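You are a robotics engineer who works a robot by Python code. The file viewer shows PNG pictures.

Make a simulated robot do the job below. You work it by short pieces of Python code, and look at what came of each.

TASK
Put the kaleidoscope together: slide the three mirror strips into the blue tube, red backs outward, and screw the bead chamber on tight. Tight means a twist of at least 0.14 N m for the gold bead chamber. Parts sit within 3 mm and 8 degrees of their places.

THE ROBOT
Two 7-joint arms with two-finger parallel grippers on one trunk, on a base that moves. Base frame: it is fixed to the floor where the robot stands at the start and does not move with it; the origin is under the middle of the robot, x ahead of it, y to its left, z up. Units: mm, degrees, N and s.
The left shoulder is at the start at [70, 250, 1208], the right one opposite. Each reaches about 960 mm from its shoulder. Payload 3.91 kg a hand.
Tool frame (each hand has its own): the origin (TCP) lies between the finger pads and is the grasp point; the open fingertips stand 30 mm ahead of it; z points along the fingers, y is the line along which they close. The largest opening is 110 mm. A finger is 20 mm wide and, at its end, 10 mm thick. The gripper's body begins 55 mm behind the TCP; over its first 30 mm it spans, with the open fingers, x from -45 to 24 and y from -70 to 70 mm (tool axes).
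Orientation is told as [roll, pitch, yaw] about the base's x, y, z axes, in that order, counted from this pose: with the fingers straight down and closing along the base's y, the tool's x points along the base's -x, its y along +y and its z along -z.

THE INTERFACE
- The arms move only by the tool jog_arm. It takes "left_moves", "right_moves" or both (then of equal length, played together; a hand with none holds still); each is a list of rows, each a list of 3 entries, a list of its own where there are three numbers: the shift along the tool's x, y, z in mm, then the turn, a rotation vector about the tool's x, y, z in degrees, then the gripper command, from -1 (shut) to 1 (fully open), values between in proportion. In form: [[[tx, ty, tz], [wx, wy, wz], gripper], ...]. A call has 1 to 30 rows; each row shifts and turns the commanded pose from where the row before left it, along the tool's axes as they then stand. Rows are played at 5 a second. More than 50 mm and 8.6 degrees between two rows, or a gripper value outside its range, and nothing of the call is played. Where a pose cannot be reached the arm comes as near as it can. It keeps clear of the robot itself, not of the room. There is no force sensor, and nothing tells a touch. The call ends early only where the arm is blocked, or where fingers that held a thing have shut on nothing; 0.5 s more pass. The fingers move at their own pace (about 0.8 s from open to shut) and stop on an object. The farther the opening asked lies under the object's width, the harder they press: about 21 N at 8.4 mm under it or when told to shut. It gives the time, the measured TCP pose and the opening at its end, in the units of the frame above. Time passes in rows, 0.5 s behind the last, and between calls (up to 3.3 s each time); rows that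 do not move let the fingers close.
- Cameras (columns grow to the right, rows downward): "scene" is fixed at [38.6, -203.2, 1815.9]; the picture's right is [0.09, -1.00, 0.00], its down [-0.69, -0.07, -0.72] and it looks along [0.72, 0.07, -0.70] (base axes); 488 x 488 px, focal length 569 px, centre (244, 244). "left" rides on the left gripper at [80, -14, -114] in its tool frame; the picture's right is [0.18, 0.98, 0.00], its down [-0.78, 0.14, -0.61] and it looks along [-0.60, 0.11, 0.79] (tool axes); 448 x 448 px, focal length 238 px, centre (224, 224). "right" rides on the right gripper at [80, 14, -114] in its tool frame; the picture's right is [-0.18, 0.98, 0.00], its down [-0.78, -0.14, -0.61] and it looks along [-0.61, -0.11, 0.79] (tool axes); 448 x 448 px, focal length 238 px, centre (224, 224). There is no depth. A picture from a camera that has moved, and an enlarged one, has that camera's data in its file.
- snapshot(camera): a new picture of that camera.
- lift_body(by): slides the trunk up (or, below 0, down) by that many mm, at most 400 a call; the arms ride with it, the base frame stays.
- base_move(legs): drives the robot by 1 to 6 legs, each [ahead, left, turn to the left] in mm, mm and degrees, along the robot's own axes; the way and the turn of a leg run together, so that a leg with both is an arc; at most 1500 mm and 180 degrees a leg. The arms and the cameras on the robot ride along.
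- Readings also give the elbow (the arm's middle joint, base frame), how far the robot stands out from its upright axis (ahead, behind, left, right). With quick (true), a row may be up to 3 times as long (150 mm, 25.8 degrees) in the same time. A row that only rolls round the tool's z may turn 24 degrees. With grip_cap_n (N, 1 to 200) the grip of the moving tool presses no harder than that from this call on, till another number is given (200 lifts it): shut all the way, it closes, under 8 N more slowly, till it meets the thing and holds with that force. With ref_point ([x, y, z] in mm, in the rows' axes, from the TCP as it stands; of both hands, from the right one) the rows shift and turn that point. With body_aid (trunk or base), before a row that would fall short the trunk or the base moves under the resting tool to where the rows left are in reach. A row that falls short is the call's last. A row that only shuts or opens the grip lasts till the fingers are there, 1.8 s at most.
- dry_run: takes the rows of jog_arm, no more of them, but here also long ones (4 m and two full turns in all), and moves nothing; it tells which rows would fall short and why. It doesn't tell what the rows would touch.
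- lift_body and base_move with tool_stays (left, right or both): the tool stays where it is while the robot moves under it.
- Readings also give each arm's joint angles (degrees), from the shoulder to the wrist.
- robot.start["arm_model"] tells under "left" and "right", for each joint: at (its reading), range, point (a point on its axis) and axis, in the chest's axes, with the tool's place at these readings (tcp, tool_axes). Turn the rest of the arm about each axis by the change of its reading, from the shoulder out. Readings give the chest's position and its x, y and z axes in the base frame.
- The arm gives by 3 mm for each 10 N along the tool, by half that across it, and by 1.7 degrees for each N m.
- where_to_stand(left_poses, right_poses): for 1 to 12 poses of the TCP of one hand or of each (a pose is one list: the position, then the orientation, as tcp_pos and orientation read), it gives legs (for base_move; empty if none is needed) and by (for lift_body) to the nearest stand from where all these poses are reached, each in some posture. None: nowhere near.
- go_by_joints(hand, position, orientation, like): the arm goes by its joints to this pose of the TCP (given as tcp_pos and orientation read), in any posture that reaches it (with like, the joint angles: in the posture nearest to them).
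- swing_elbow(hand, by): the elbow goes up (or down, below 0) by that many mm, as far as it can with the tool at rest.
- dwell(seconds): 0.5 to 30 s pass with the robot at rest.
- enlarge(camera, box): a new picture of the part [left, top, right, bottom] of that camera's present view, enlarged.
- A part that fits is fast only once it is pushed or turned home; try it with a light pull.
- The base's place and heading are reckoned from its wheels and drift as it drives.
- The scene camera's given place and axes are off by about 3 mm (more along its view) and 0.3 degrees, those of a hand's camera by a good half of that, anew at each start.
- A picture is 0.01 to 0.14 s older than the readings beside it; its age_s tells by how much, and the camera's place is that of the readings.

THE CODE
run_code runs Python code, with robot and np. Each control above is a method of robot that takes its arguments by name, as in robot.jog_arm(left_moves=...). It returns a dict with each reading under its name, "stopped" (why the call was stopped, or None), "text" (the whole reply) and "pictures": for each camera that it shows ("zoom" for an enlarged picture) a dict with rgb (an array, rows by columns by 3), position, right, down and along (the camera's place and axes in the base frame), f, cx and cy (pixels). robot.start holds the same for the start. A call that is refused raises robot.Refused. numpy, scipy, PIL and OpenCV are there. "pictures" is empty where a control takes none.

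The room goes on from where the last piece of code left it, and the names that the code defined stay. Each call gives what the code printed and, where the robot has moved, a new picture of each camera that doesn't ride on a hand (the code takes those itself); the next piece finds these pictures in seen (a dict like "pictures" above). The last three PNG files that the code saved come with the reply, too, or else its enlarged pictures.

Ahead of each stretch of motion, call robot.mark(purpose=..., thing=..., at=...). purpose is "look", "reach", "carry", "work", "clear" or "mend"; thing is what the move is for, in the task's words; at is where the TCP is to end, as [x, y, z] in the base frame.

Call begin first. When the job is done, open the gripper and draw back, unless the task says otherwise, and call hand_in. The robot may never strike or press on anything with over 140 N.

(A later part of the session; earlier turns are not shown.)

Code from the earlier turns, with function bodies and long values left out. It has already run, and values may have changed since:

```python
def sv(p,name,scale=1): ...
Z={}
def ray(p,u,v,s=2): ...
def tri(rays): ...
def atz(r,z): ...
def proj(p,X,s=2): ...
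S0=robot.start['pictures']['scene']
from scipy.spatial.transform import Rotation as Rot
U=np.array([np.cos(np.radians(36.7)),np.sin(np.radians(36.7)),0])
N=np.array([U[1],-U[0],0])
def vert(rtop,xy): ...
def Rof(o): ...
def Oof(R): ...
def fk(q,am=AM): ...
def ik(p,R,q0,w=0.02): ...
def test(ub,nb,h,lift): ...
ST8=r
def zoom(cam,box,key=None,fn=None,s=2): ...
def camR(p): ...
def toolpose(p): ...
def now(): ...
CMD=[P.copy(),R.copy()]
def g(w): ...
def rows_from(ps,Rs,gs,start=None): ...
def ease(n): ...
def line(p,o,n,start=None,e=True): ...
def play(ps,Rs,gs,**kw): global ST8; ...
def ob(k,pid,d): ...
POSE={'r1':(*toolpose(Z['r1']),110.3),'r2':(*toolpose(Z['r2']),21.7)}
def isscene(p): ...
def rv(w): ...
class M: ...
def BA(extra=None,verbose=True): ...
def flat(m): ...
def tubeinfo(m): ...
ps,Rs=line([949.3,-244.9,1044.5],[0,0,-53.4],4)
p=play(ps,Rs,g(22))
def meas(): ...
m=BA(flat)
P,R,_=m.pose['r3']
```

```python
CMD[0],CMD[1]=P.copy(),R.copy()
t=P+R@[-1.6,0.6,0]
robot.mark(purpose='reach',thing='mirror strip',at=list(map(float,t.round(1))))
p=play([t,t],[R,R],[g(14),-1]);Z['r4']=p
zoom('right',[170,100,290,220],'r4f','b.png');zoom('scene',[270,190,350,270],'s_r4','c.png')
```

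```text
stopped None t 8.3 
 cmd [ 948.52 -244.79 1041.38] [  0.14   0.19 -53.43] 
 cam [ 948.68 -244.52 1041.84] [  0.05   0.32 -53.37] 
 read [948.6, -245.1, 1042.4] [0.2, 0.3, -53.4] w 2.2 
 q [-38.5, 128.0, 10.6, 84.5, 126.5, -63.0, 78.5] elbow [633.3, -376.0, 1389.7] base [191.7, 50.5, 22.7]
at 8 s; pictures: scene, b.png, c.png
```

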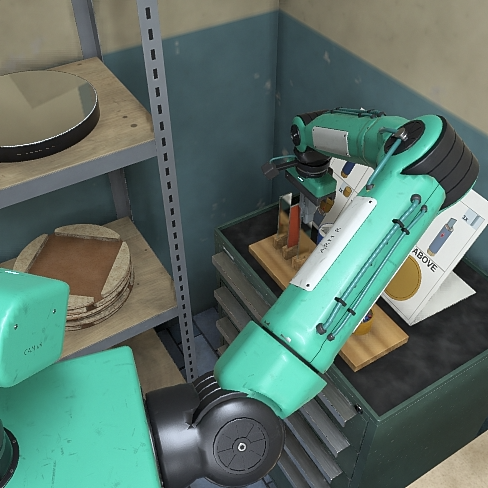

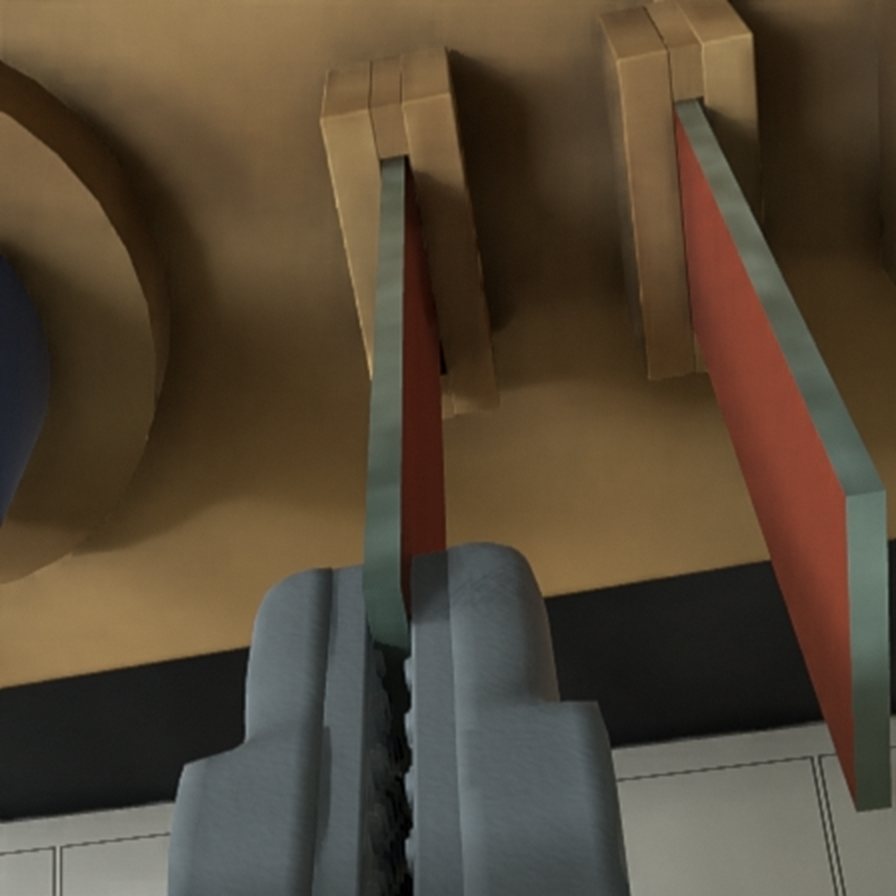

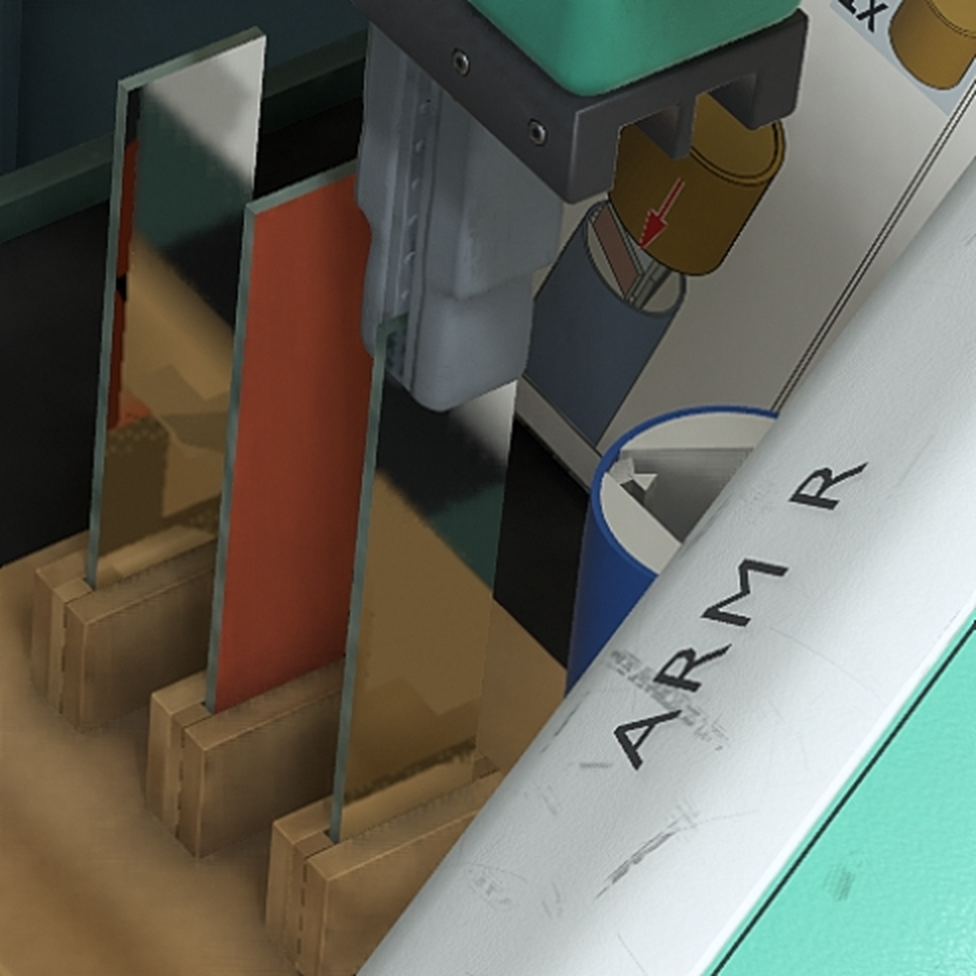

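```python
TC,_=tubeinfo(m);A0=6.65
def slot(a,r=11.7): return TC+r*np.array([np.cos(np.radians(a)),np.sin(np.radians(a)),0])
def blend(p,o,fz,fxy):
    P,R=CMD;p=np.array(p,float);w=Rot.from_matrix(R.T@Rof(o)).as_rotvec()
    return [P+(p-P)*[b,b,a] for a,b in zip(fz,fxy)],[R@Rot.from_rotvec(w*b).as_matrix() for b in fxy]
t=slot(A0);t[2]=1226
ps,Rs=blend(t,[0,0,A0-90],[.03,.1,.2,.37,.57,.77,.92,.99,1,1,1,1],[0,0,0,0,0,.03,.12,.3,.55,.8,.95,1])
robot.mark(purpose='carry',thing='mirror strip',at=list(map(float,t.round(1))))
p=play(ps,Rs,-1);Z['r5']=p;sv(p,'a.png',2)
def zat(cam,X,h,key,fn):
    p=S0 if cam=='scene' else now()[2];c=proj(p,X,1);return zoom(cam,[c[0]-h,c[1]-h,c[0]+h,c[1]+h],key,fn)
zat('right',TC+[0,0,8],32,'r5t','b.png');zat('scene',TC+[0,0,12],24,'s_r5','c.png');POSE['r5']=(*meas(),2.2)
```

```text
tube [ 884.54 -292.28 1039.39]
 normal 6.68 wall 13.78 len 34.96 ribs 9.67 9.71 24.02 -2.02
 normal -113.35 wall 13.71 len 35.42 ribs 9.66 9.74 24.12 -2.01
 normal 126.6 wall 13.92 len 34.88 ribs 9.52 9.65 24.14 -2.06
stopped None t 11.1 
 cmd [ 896.17 -290.92 1226.  ] [  0.     0.   -83.35] 
 cam [ 896.44 -293.01 1228.63] [ -0.05  -0.02 -83.46] 
 read [895.7, -292.2, 1229.0] [-0.1, 0.1, -83.5] w 2.2 
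 q [-12.0, 131.7, -0.1, 85.1, 132.4, -81.1, 102.4] elbow [536.9, -400.4, 1462.4] base [191.7, 50.5, 22.7]
at 11 s; pictures: scene, a.png, b.png, c.png
```

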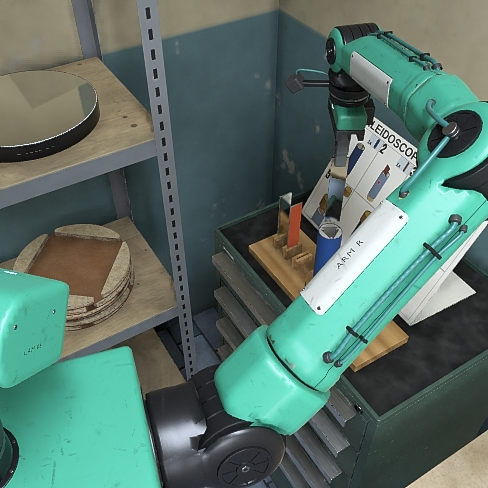

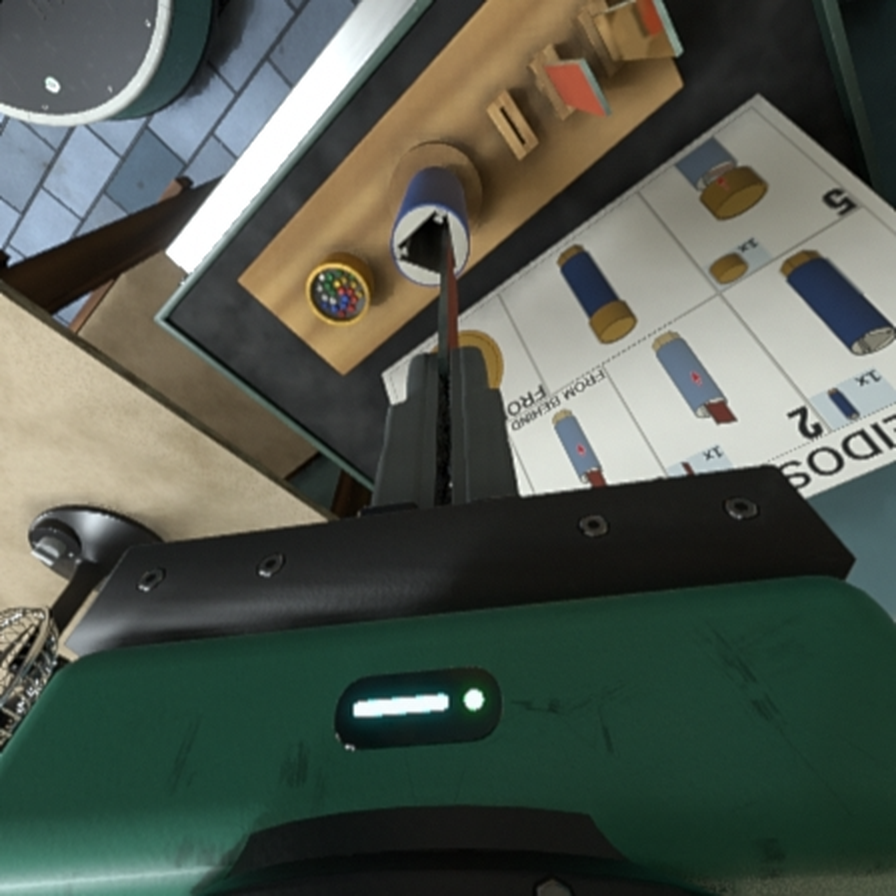

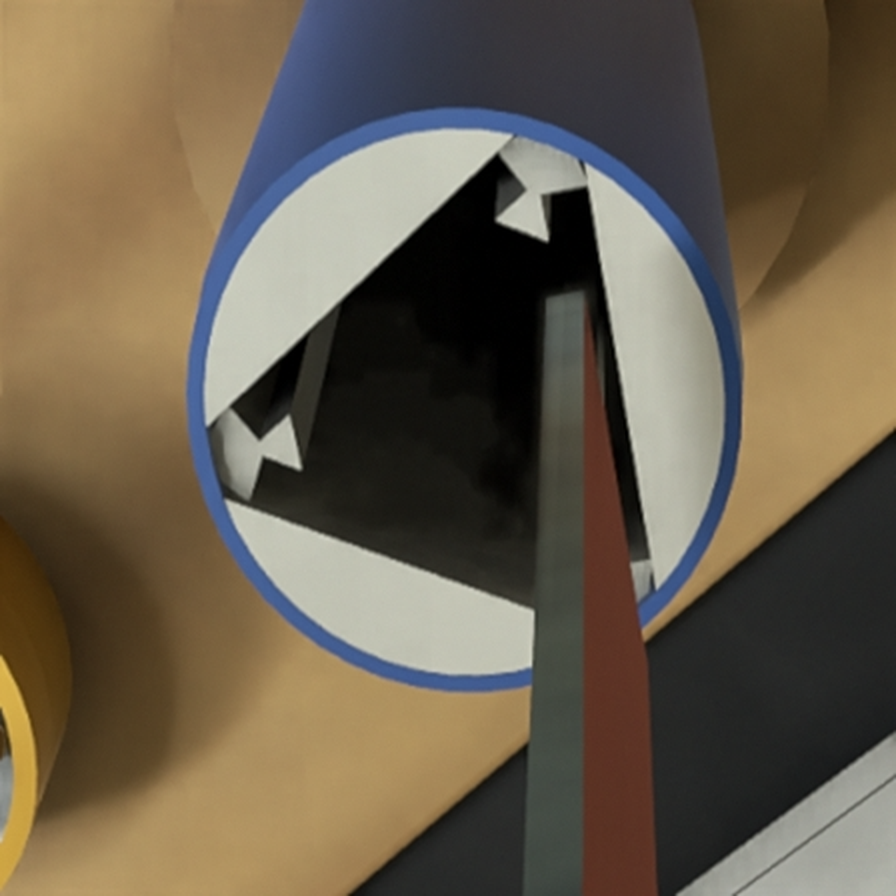

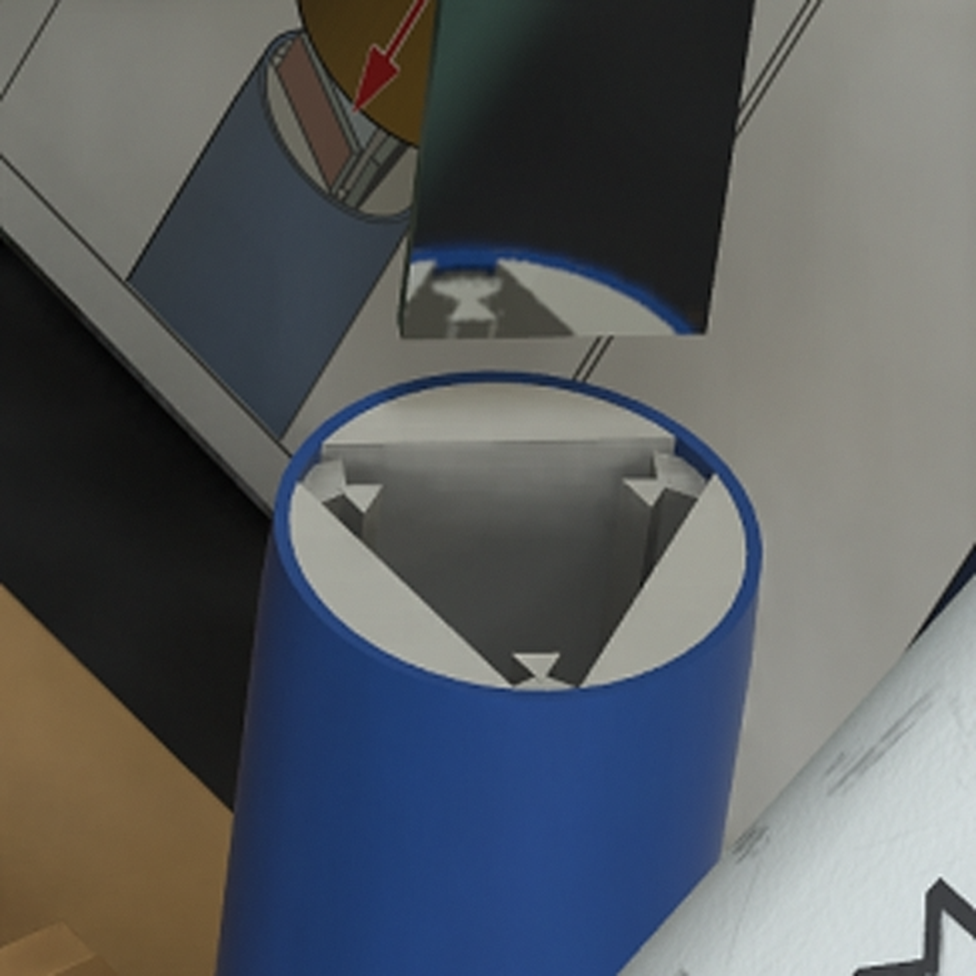

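```python
ob('r5t','r5',{'l1':(656,589),'l3':(225,498),'l4':(207,429),'l5':(514,134),'l6':(586,166),'r2a':(302,470),'r2b':(291,414),'r3a':(495,222),'r3b':(549,242),'T:c1':(545,295)})
ob('s_r5','r5',{'T:c1':(402,337),'l1':(673,438),'l2':(714,474),'l3':(579,686),'l4':(513,687),'l5':(297,482),'l6':(324,444),'r1a':(623,479),'r1b':(653,506),'r2a':(560,653),'r2b':(513,654),'r3a':(364,512),'r3b':(382,484)})
ob('r5','r5',dict(bc=(238,280),bc3=(343,375)))
m=BA(flat);TC,an=tubeinfo(m)
def cam(m,k,pid):
    p=dict(Z[k])
    if isscene(p): o,Rr=m.sp,m.sR
    else: P,R,_=m.pose[pid];o,Rr=P+R@m.pc,R@m.Rc
    p.update(position=o,right=Rr[:,0],down=Rr[:,1],along=Rr[:,2]);return p
def sc(X,a):
    Rs=Rof([0,0,a-90]);return (Rs.T@(X-TC))*[1,1,-1]
P,R,_=m.pose['r5'];print(P,Oof(R),sc(P,A0));c1=P+R@m.X['T:c1'];print('tool',m.X['T:c1'],'slot',sc(c1,A0))
print('far corner',sc(atz(ray(cam(m,'s_r5','r5'),705,334),c1[2]),A0),'red corner',sc(atz(ray(cam(m,'r5t','r5'),584,290),c1[2]),A0),sc(atz(ray(cam(m,'r5t','r5'),648,655),c1[2]),A0))
for uv in [(586,186),(544,194),(549,242)]: print(sc(atz(ray(cam(m,'r5t','r5'),*uv),TC[2]-2),A0))
for uv in [(626,714),(574,698),(523,735),(553,703)]: print(sc(atz(ray(cam(m,'r2t','r2'),*uv),TC[2]-2),A0),sc(atz(ray(cam(m,'r2t','r2'),*uv),TC[2]-2),A0-120))
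zoom('right',[180,110,270,200],'r5f','a.png');zoom('scene',[295,135,385,225],'s_r5b','b.png');zoom('right',[235,40,280,85],'r5h','c.png');print()
```

```text
cost 45.542244263897636 scene [-9.66  1.89  2.41  0.24 -0.07  0.01] mount [-1.24 -0.46  1.08 -0.04  0.03 -0.01] tip [ 0.12  0.87 -0.1 ]
{'r1': array([-0.11, -0.05, -0.05,  0.01,  0.07, -0.  ]), 'r2': array([-0.09,  0.43, -0.39,  0.01, -0.04,  0.01]), 'r3': array([ 0.37, -0.34,  0.57, -0.09,  0.01, -0.01]), 'r5': array([-0.08, -0.04, -0.12,  0.03, -0.  , -0.01])}
  res r2t l6 [ 1.2  -7.33]
  res r5t l4 [ 0.79 -4.19]
tube [ 884.62 -292.31 1039.43]
 normal 6.64 wall 13.78 len 35.01 ribs 9.66 9.74 24.02 -1.98
 normal -113.38 wall 13.74 len 35.41 ribs 9.67 9.75 24.13 -1.97
 normal 126.74 wall 13.9 len 35.04 ribs 9.55 9.6 24.05 -2.03
[ 895.99 -292.65 1228.7 ] [ -0.07   0.08 -83.49] [ -1.65  11.25 189.27]
tool [ 13.58  -1.5  171.52] slot [12.16  9.58 17.77]
far corner [-18.     9.28  17.77] red corner [12.12 12.71 17.77] [-17.34  12.8   17.77]
[15.56 13.48 -2.  ]
[15.59  9.91 -2.  ]
[11.86  9.62 -2.  ]
[-15.46  13.38  -2.  ] [19.32  6.7  -2.  ]
[-15.33   9.82  -2.  ] [16.17  8.37 -2.  ]
[-19.67   6.79  -2.  ] [15.72 13.64 -2.  ]
[-16.24   8.49  -2.  ] [15.47  9.82 -2.  ]
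at 11 s; pictures: a.png, b.png, c.png
```

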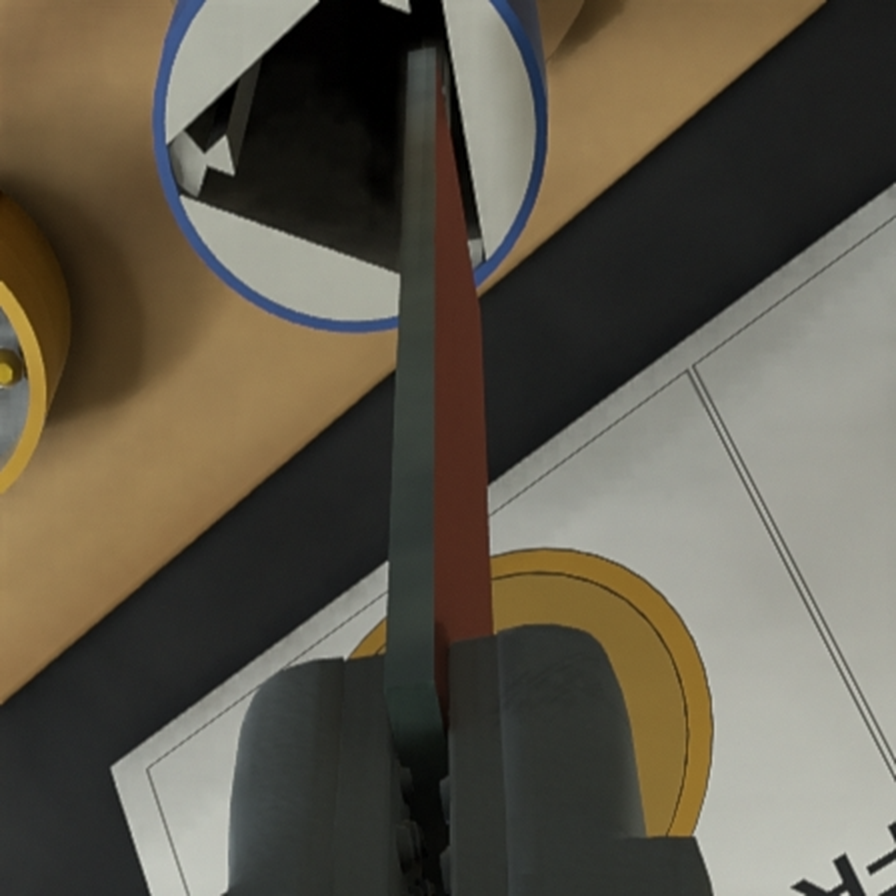

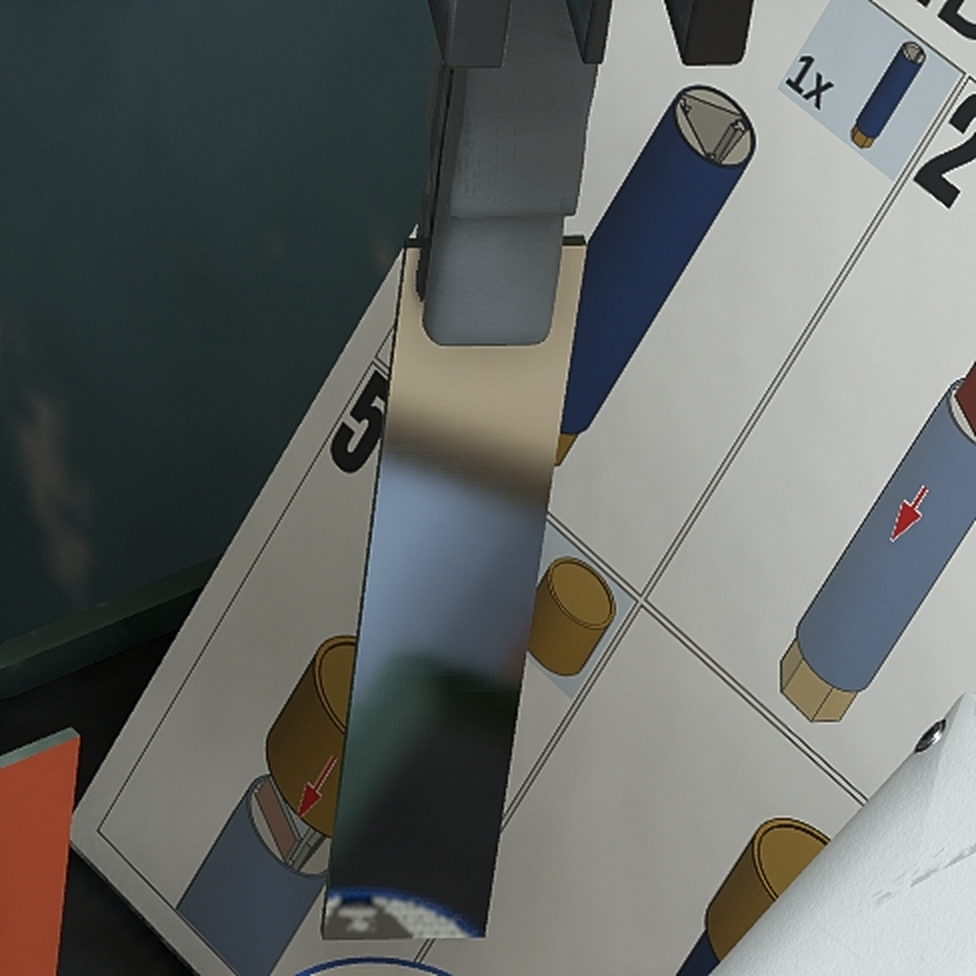

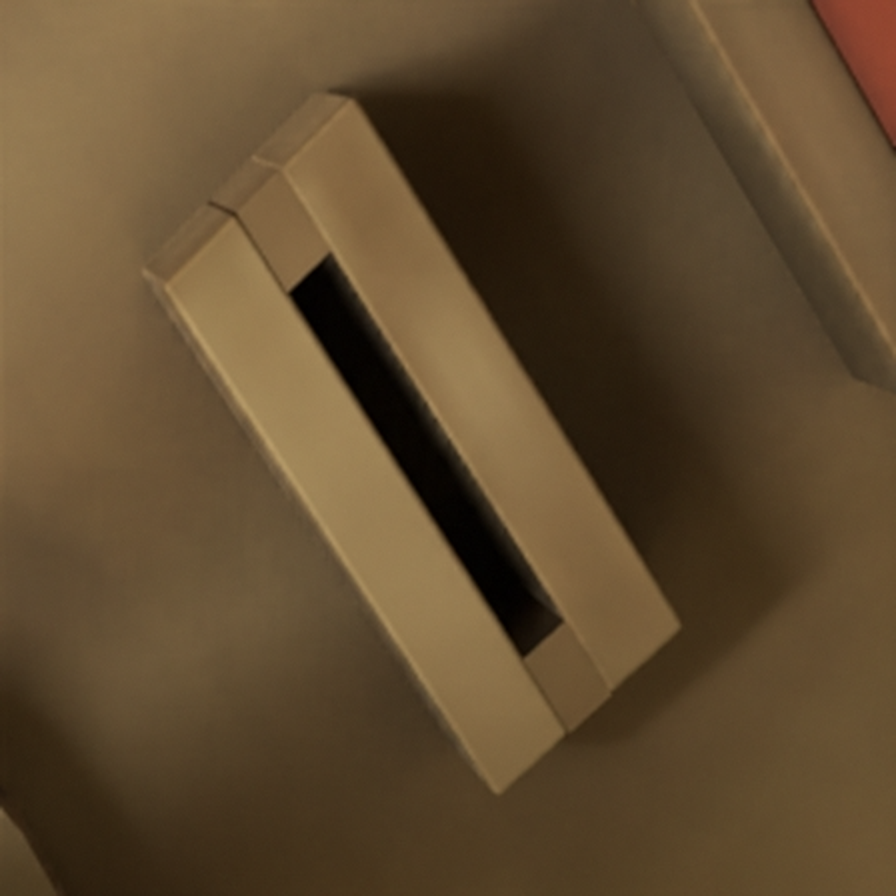

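```python
def onplane(r,p0,n): o,d=r;return o+d*((p0-o)@n)/(d@n)
cs=cam(m,'s_r5b','r5')
for uv in [(406,248),(585,245),(325,939),(485,937)]: print(R.T@(onplane(ray(cs,*uv),P+R@[0,-1.5,0],R[:,1])-P))
# strip frame in the tool: bottom centre and axes
def stripframe(top,bot):
    z=np.array(bot,float)-top;z/=np.linalg.norm(z);x=np.cross([0,1,0],z);x/=np.linalg.norm(x);return np.array(bot,float),np.c_[x,np.cross(z,x),z]
SB,SR=stripframe([-0.1,0,17.5],[-1.45,0.03,171.5])
def target(a,z,dx=0,dy=0):
    Rs=Rof([0,0,a-90]);Rt=Rs@SR.T;return TC+Rs@[dx,11.72+dy,-z]-Rt@SB,Rt
CMD[0],CMD[1]=P.copy(),R.copy()
t,Rt=target(A0,2.5)
robot.mark(purpose='carry',thing='mirror strip',at=list(map(float,t.round(1))))
ps,Rs=line(t,Rt,4);p=play(ps,Rs,-1);Z['r6']=p;POSE['r6']=(*meas(),2.2)
zat('right',TC+[0,0,3],28,'r6t','b.png');zat('scene',TC+[0,0,12],24,'s_r6','c.png');print()
```

```text
[14.25 -1.5  16.65]
[-15.81  -1.5   16.54]
[ 12.96  -1.5  171.53]
[-16.71  -1.5  171.63]
stopped None t 12.5 
 cmd [ 896.28 -291.01 1213.44] [ -0.01   0.5  -83.35] 
 cam [ 897.35 -291.78 1212.43] [ -0.05   0.56 -83.36] 
 read [895.9, -292.3, 1211.6] [-0.1, 0.6, -83.4] w 2.2 
 q [-12.5, 130.7, -0.3, 86.3, 131.9, -79.4, 102.9] elbow [541.4, -403.3, 1457.6] base [191.7, 50.5, 22.7]
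at 13 s; pictures: scene, b.png, c.png
```

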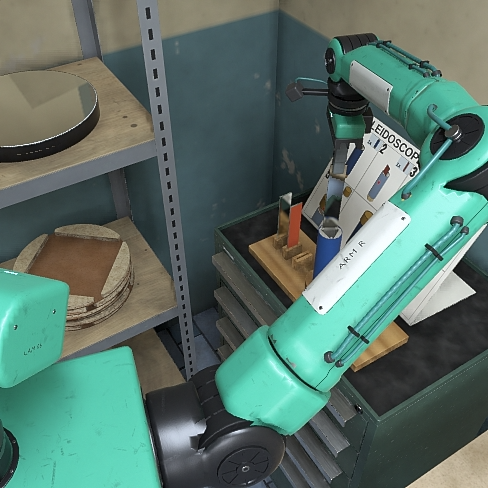

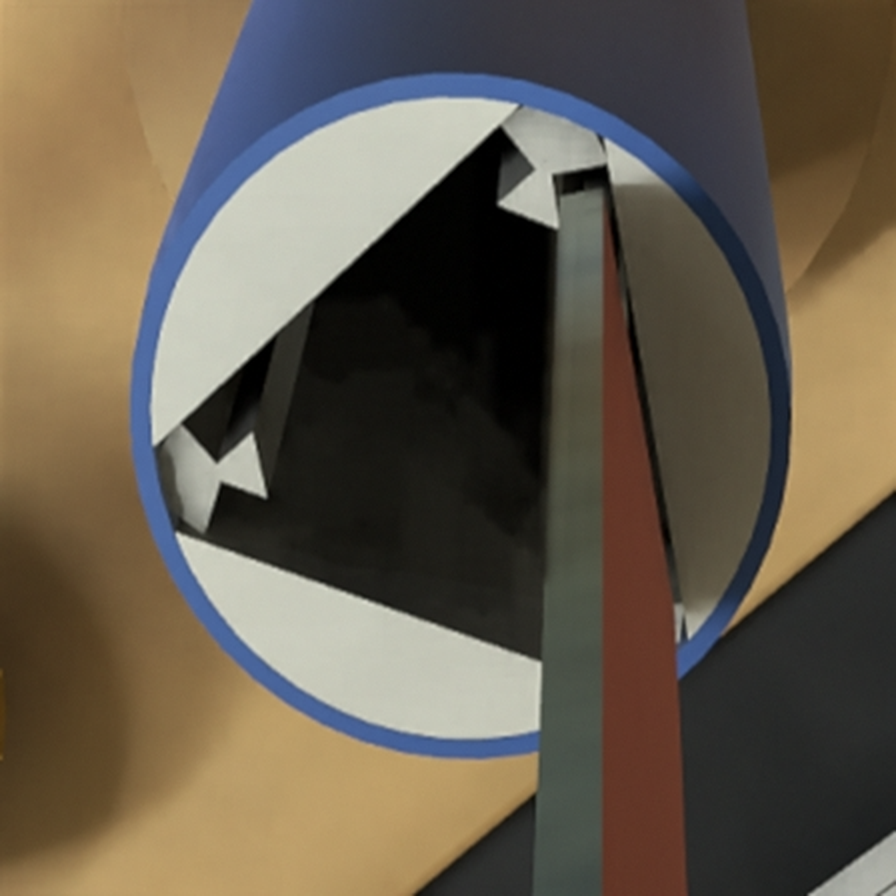

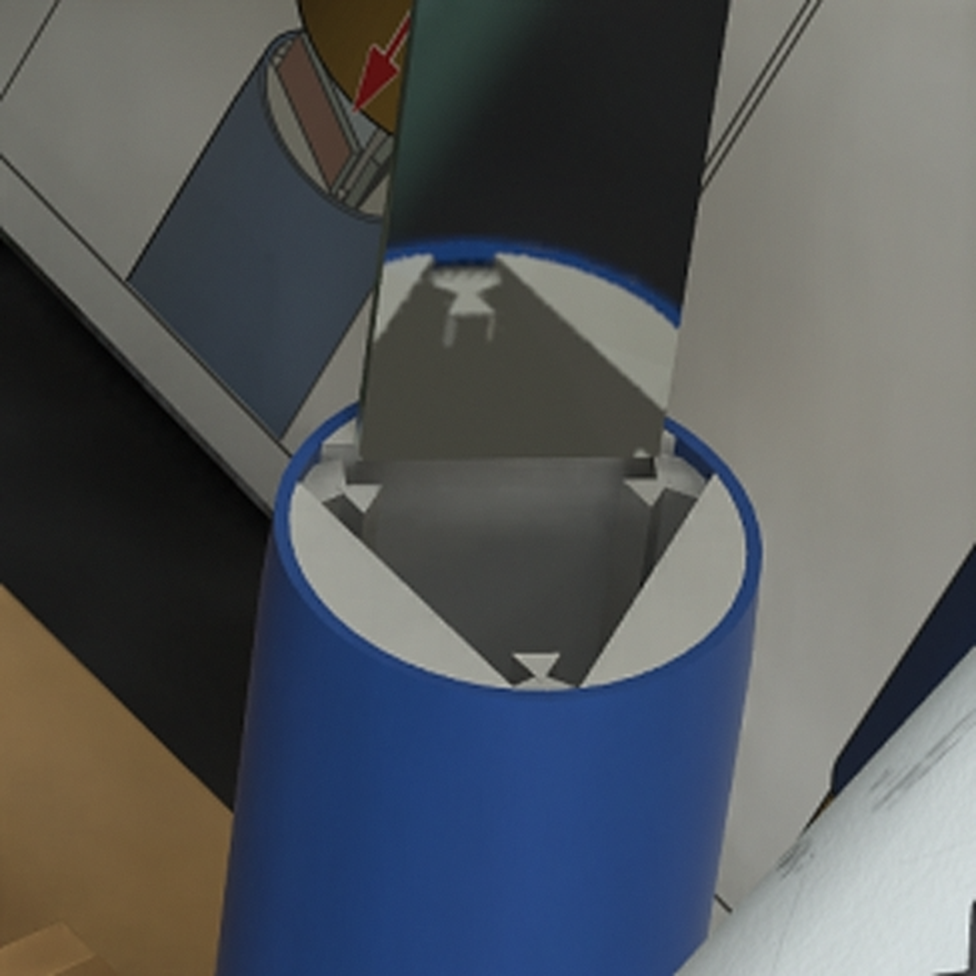

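```python
ob('r6t','r6',{'l1':(689,639),'l3':(175,532),'l5':(521,104),'l6':(606,139),'r2a':(268,499),'r2b':(254,432),'r3a':(497,204),'r3b':(558,228),'T:c1':(559,195)})
ob('s_r6','r6',{'T:c1':(361,460)})
m=BA(flat);TC,an=tubeinfo(m)
P,R,_=m.pose['r6'];print(P,Oof(R),sc(P,A0));c1=P+R@m.X['T:c1'];print('tool',m.X['T:c1'],'slot',sc(c1,A0))
print('scene corners',sc(atz(ray(cam(m,'s_r6','r6'),361,460),c1[2]),A0),sc(atz(ray(cam(m,'s_r6','r6'),660,457),c1[2]),A0),'red corner',sc(atz(ray(cam(m,'r6t','r6'),603,188),c1[2]),A0),sc(atz(ray(cam(m,'r6t','r6'),673,605),c1[2]),A0))
```

```text
cost 52.05658299406538 scene [-9.84  1.87  2.74  0.22 -0.06  0.02] mount [-1.26 -0.43  1.06 -0.03  0.04 -0.01] tip [ 0.13  0.87 -0.09]
{'r1': array([-0.1 , -0.07,  0.04,  0.01,  0.07,  0.  ]), 'r2': array([-0.03,  0.36, -0.34, -0.  , -0.04,  0.02]), 'r3': array([ 0.41, -0.42,  0.61, -0.1 ,  0.01, -0.  ]), 'r5': array([-0.02, -0.12, -0.07,  0.01, -0.01, -0.  ]), 'r6': array([-0.17,  0.23, -0.22,  0.04,  0.01, -0.02])}
  res r2t l6 [ 1.53 -7.7 ]
  res r5t l4 [ 0.77 -4.15]
tube [ 884.68 -292.41 1039.48]
 normal 6.62 wall 13.78 len 35.07 ribs 9.6 9.74 24.03 -1.97
 normal -113.34 wall 13.76 len 35.43 ribs 9.68 9.77 24.11 -1.96
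 normal 126.69 wall 13.89 len 35.1 ribs 9.54 9.63 24.02 -2.02
[ 896.46 -291.82 1211.8 ] [ -0.08   0.62 -83.41] [ -0.78  11.77 172.32]
tool [ 13.58  -1.53 171.49] slot [14.67 10.02  0.99]
scene corners [14.38 10.08  0.99] [-15.46   9.75   0.99] red corner [14.66 13.12  0.99] [-14.66  13.04   0.99]
at 13 s; pictures: none, as the robot has not moved
```

```python
CMD[0],CMD[1]=P.copy(),R.copy()
Rs0=Rof([0,0,A0-90])
ps=[P+Rs0@[0.5,0.15,d] for d in (0.5,2,4,7,11)]
robot.mark(purpose='work',thing='mirror strip',at=list(map(float,ps[-1].round(1))))
p=play(ps,[R]*5,-1);Z['r7']=p;POSE['r7']=(*meas(),2.2)
zat('right',TC+[0,0,3],28,'r7t','b.png');zat('scene',TC+[0,0,12],24,'s_r7','c.png');zoom('right',[180,110,270,200],'r7f','a.png');print()
```

```text
stopped None t 14.0 
 cmd [ 896.55 -291.3  1200.8 ] [ -0.08   0.62 -83.41] 
 cam [ 897.67 -291.6  1201.51] [ -0.04   0.5  -83.38] 
 read [897.4, -290.6, 1201.7] [-0.1, 0.6, -83.4] w 2.2 
 q [-13.0, 130.2, -0.5, 87.0, 131.3, -78.3, 103.3] elbow [544.9, -402.7, 1454.5] base [191.7, 50.5, 22.7]
at 14 s; pictures: scene, b.png, c.png, a.png
```

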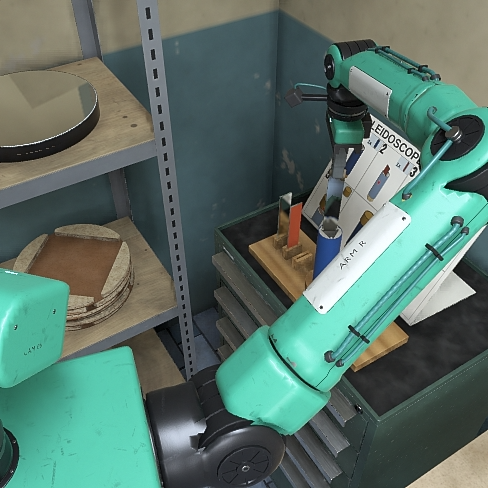

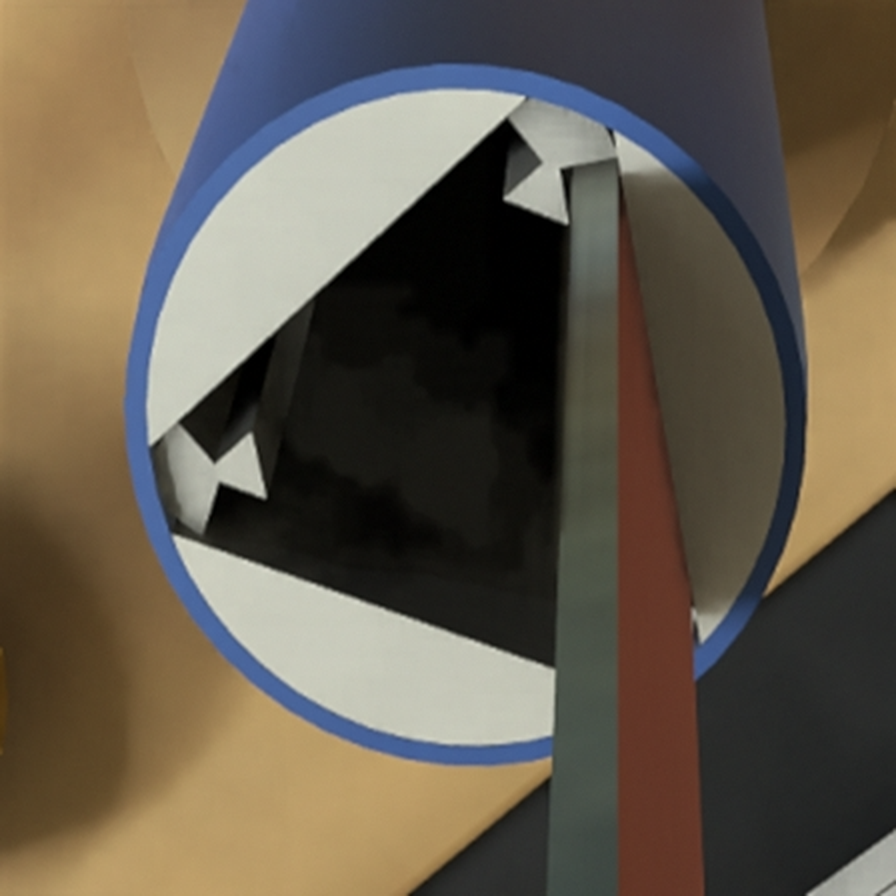

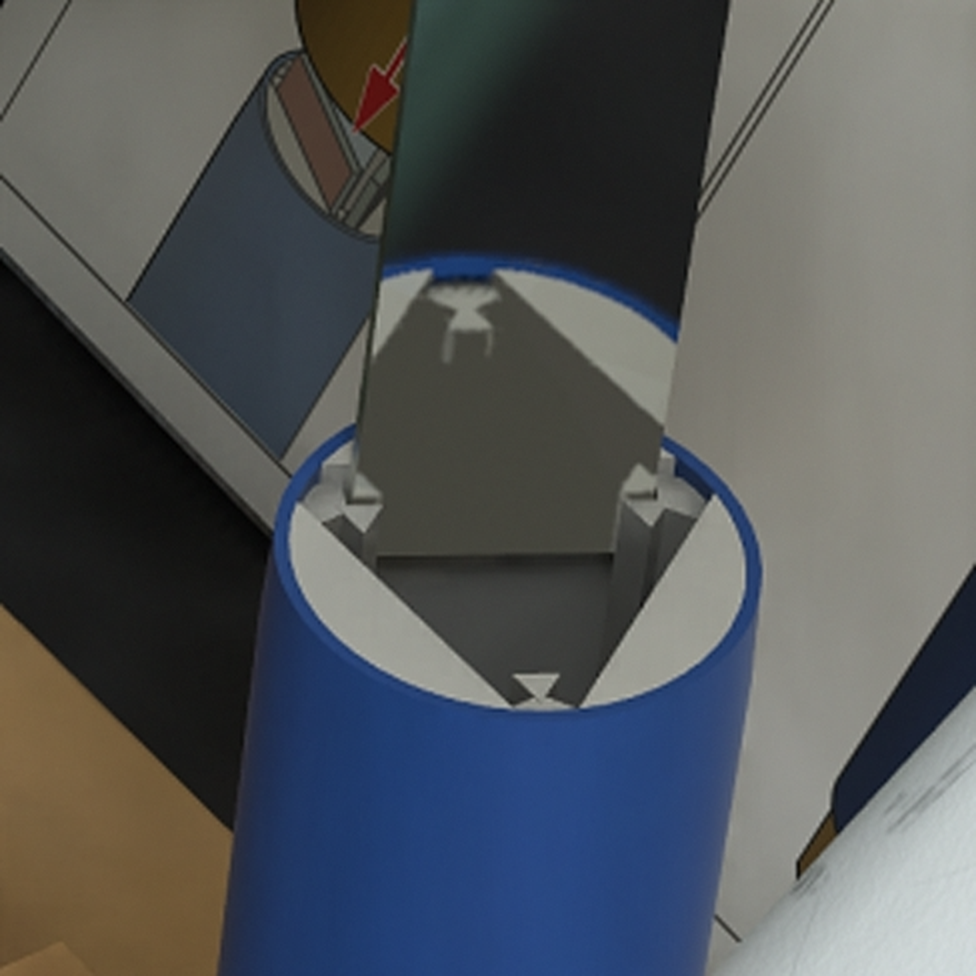

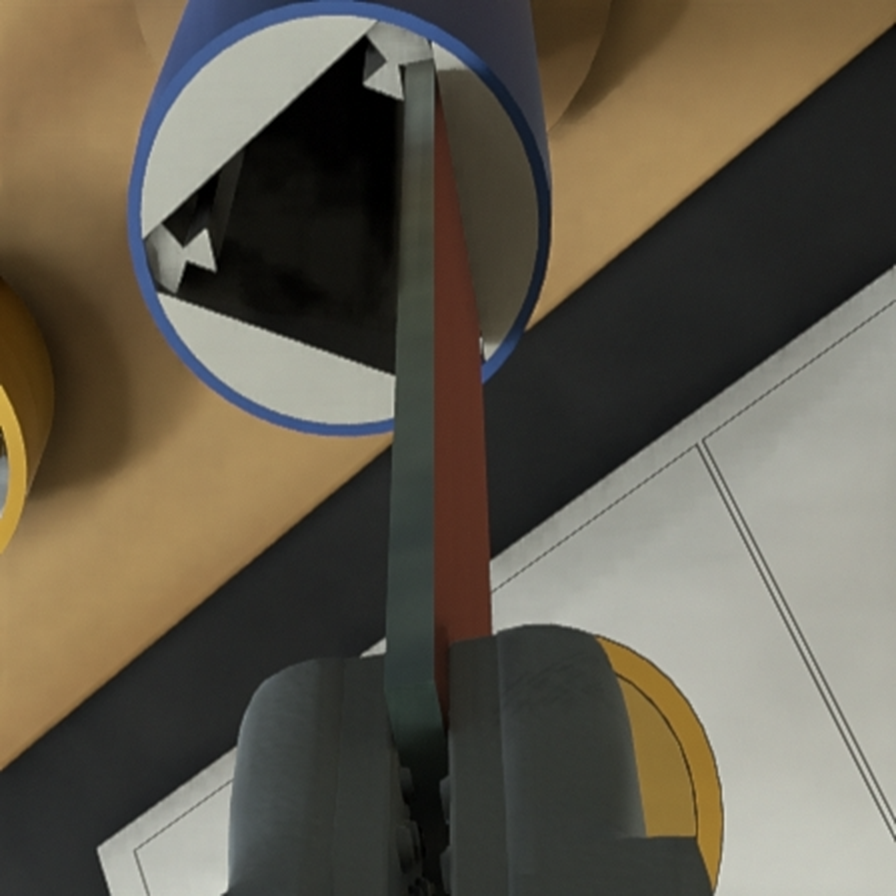

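```python
t=CMD[0].copy();t[2]=1072
robot.mark(purpose='work',thing='mirror strip',at=list(map(float,t.round(1))))
ps,Rs=line(t,CMD[1],12);p=play(ps,Rs,-1);Z['r8']=p;POSE['r8']=(*meas(),2.2)
zat('right',TC+[0,0,3],50,'r8t','b.png');zoom('scene',[305,200,353,248],'s_r8','c.png');sv(p,'a.png',2)
```

```text
stopped None t 17.1 
 cmd [ 896.55 -291.3  1072.  ] [ -0.08   0.62 -83.41] 
 cam [ 897.44 -290.45 1071.62] [ -0.07   0.42 -83.37] 
 read [897.2, -290.0, 1072.3] [-0.1, 0.5, -83.4] w 2.2 
 q [-21.9, 125.2, -2.4, 93.0, 125.2, -64.2, 107.1] elbow [574.8, -414.1, 1414.1] base [191.7, 50.5, 22.7]
at 17 s; pictures: scene, b.png, c.png, a.png
```

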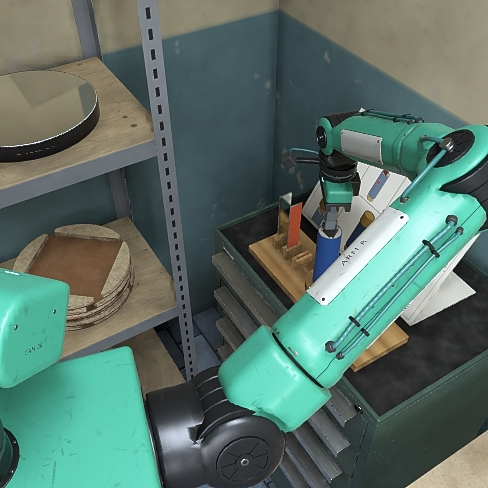

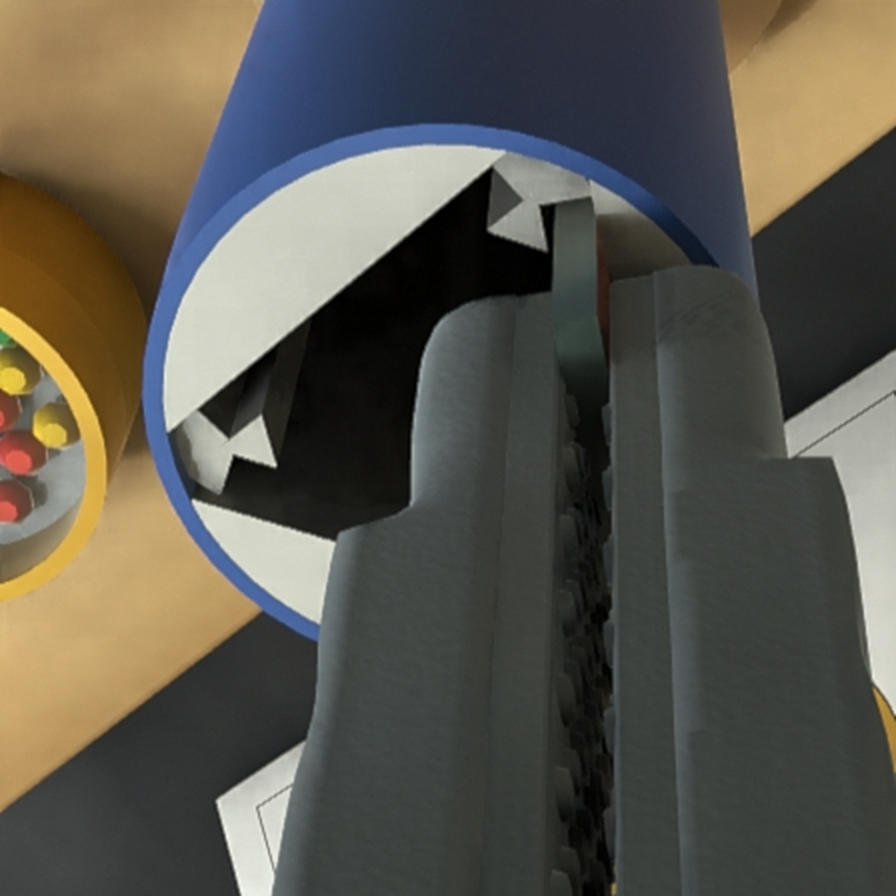

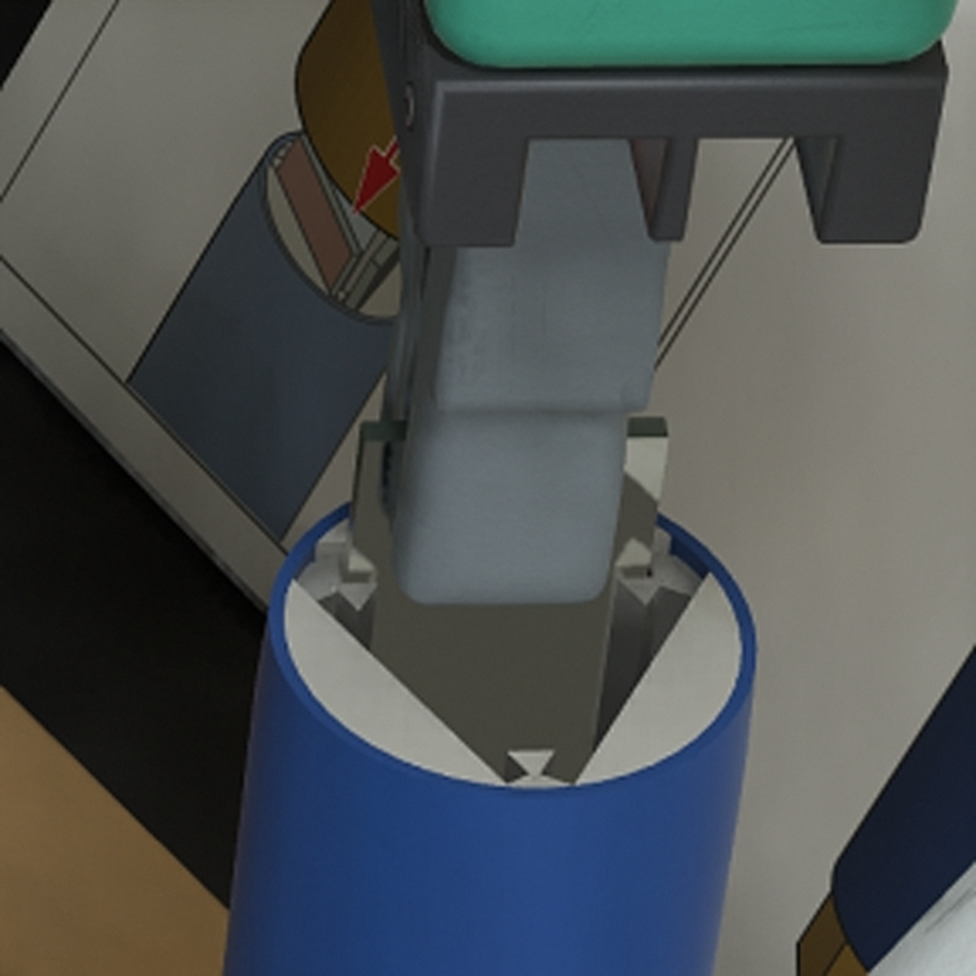

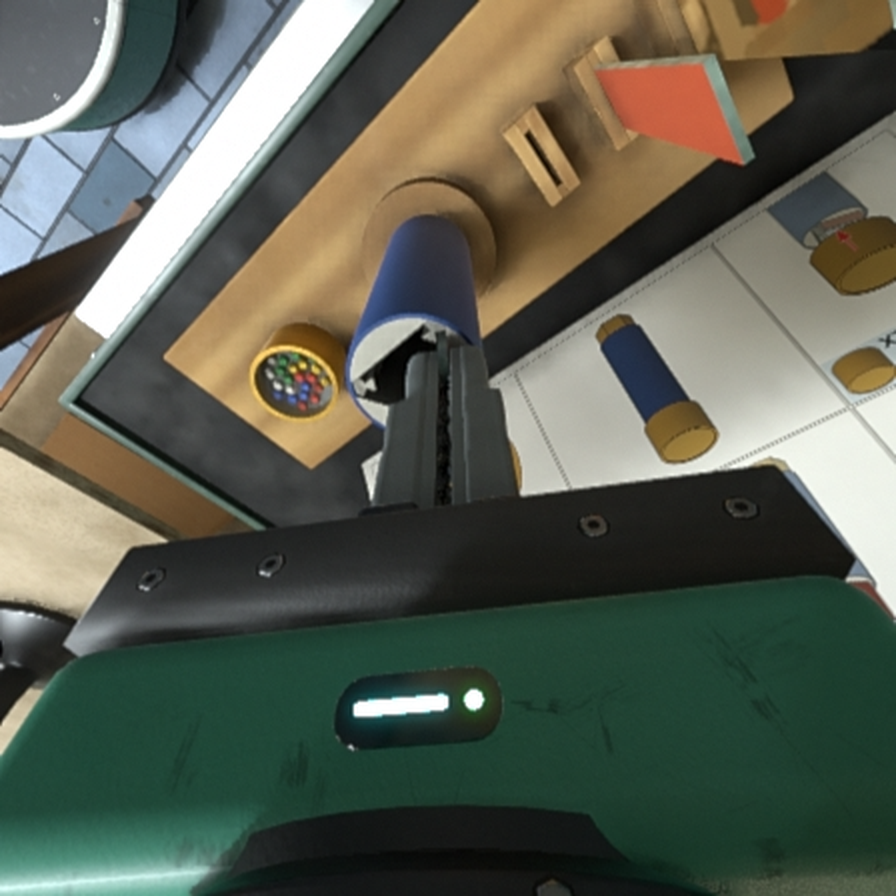

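```python
robot.mark(purpose='clear',thing='mirror strip',at=list(map(float,CMD[0].round(1))))
p=play([CMD[0].copy()],[CMD[1].copy()],g(22));Z['r9']=p;POSE['r9']=(*meas(),ST8['right_grip_width'])
zat('right',TC+[0,0,3],50,'r9t','b.png');zoom('scene',[305,200,353,248],'s_r9','c.png');print()
```

```text
stopped None t 17.7 
 cmd [ 896.55 -291.3  1072.  ] [ -0.08   0.62 -83.41] 
 cam [ 897.08 -289.51 1072.68] [ -0.27   0.42 -83.34] 
 read [896.4, -288.3, 1072.0] [-0.3, 0.4, -83.2] w 21.8 
 q [-21.8, 125.3, -2.4, 93.0, 125.2, -64.3, 107.1] elbow [577.0, -416.1, 1414.9] base [191.7, 50.5, 22.7]
at 18 s; pictures: scene, b.png, c.png
```

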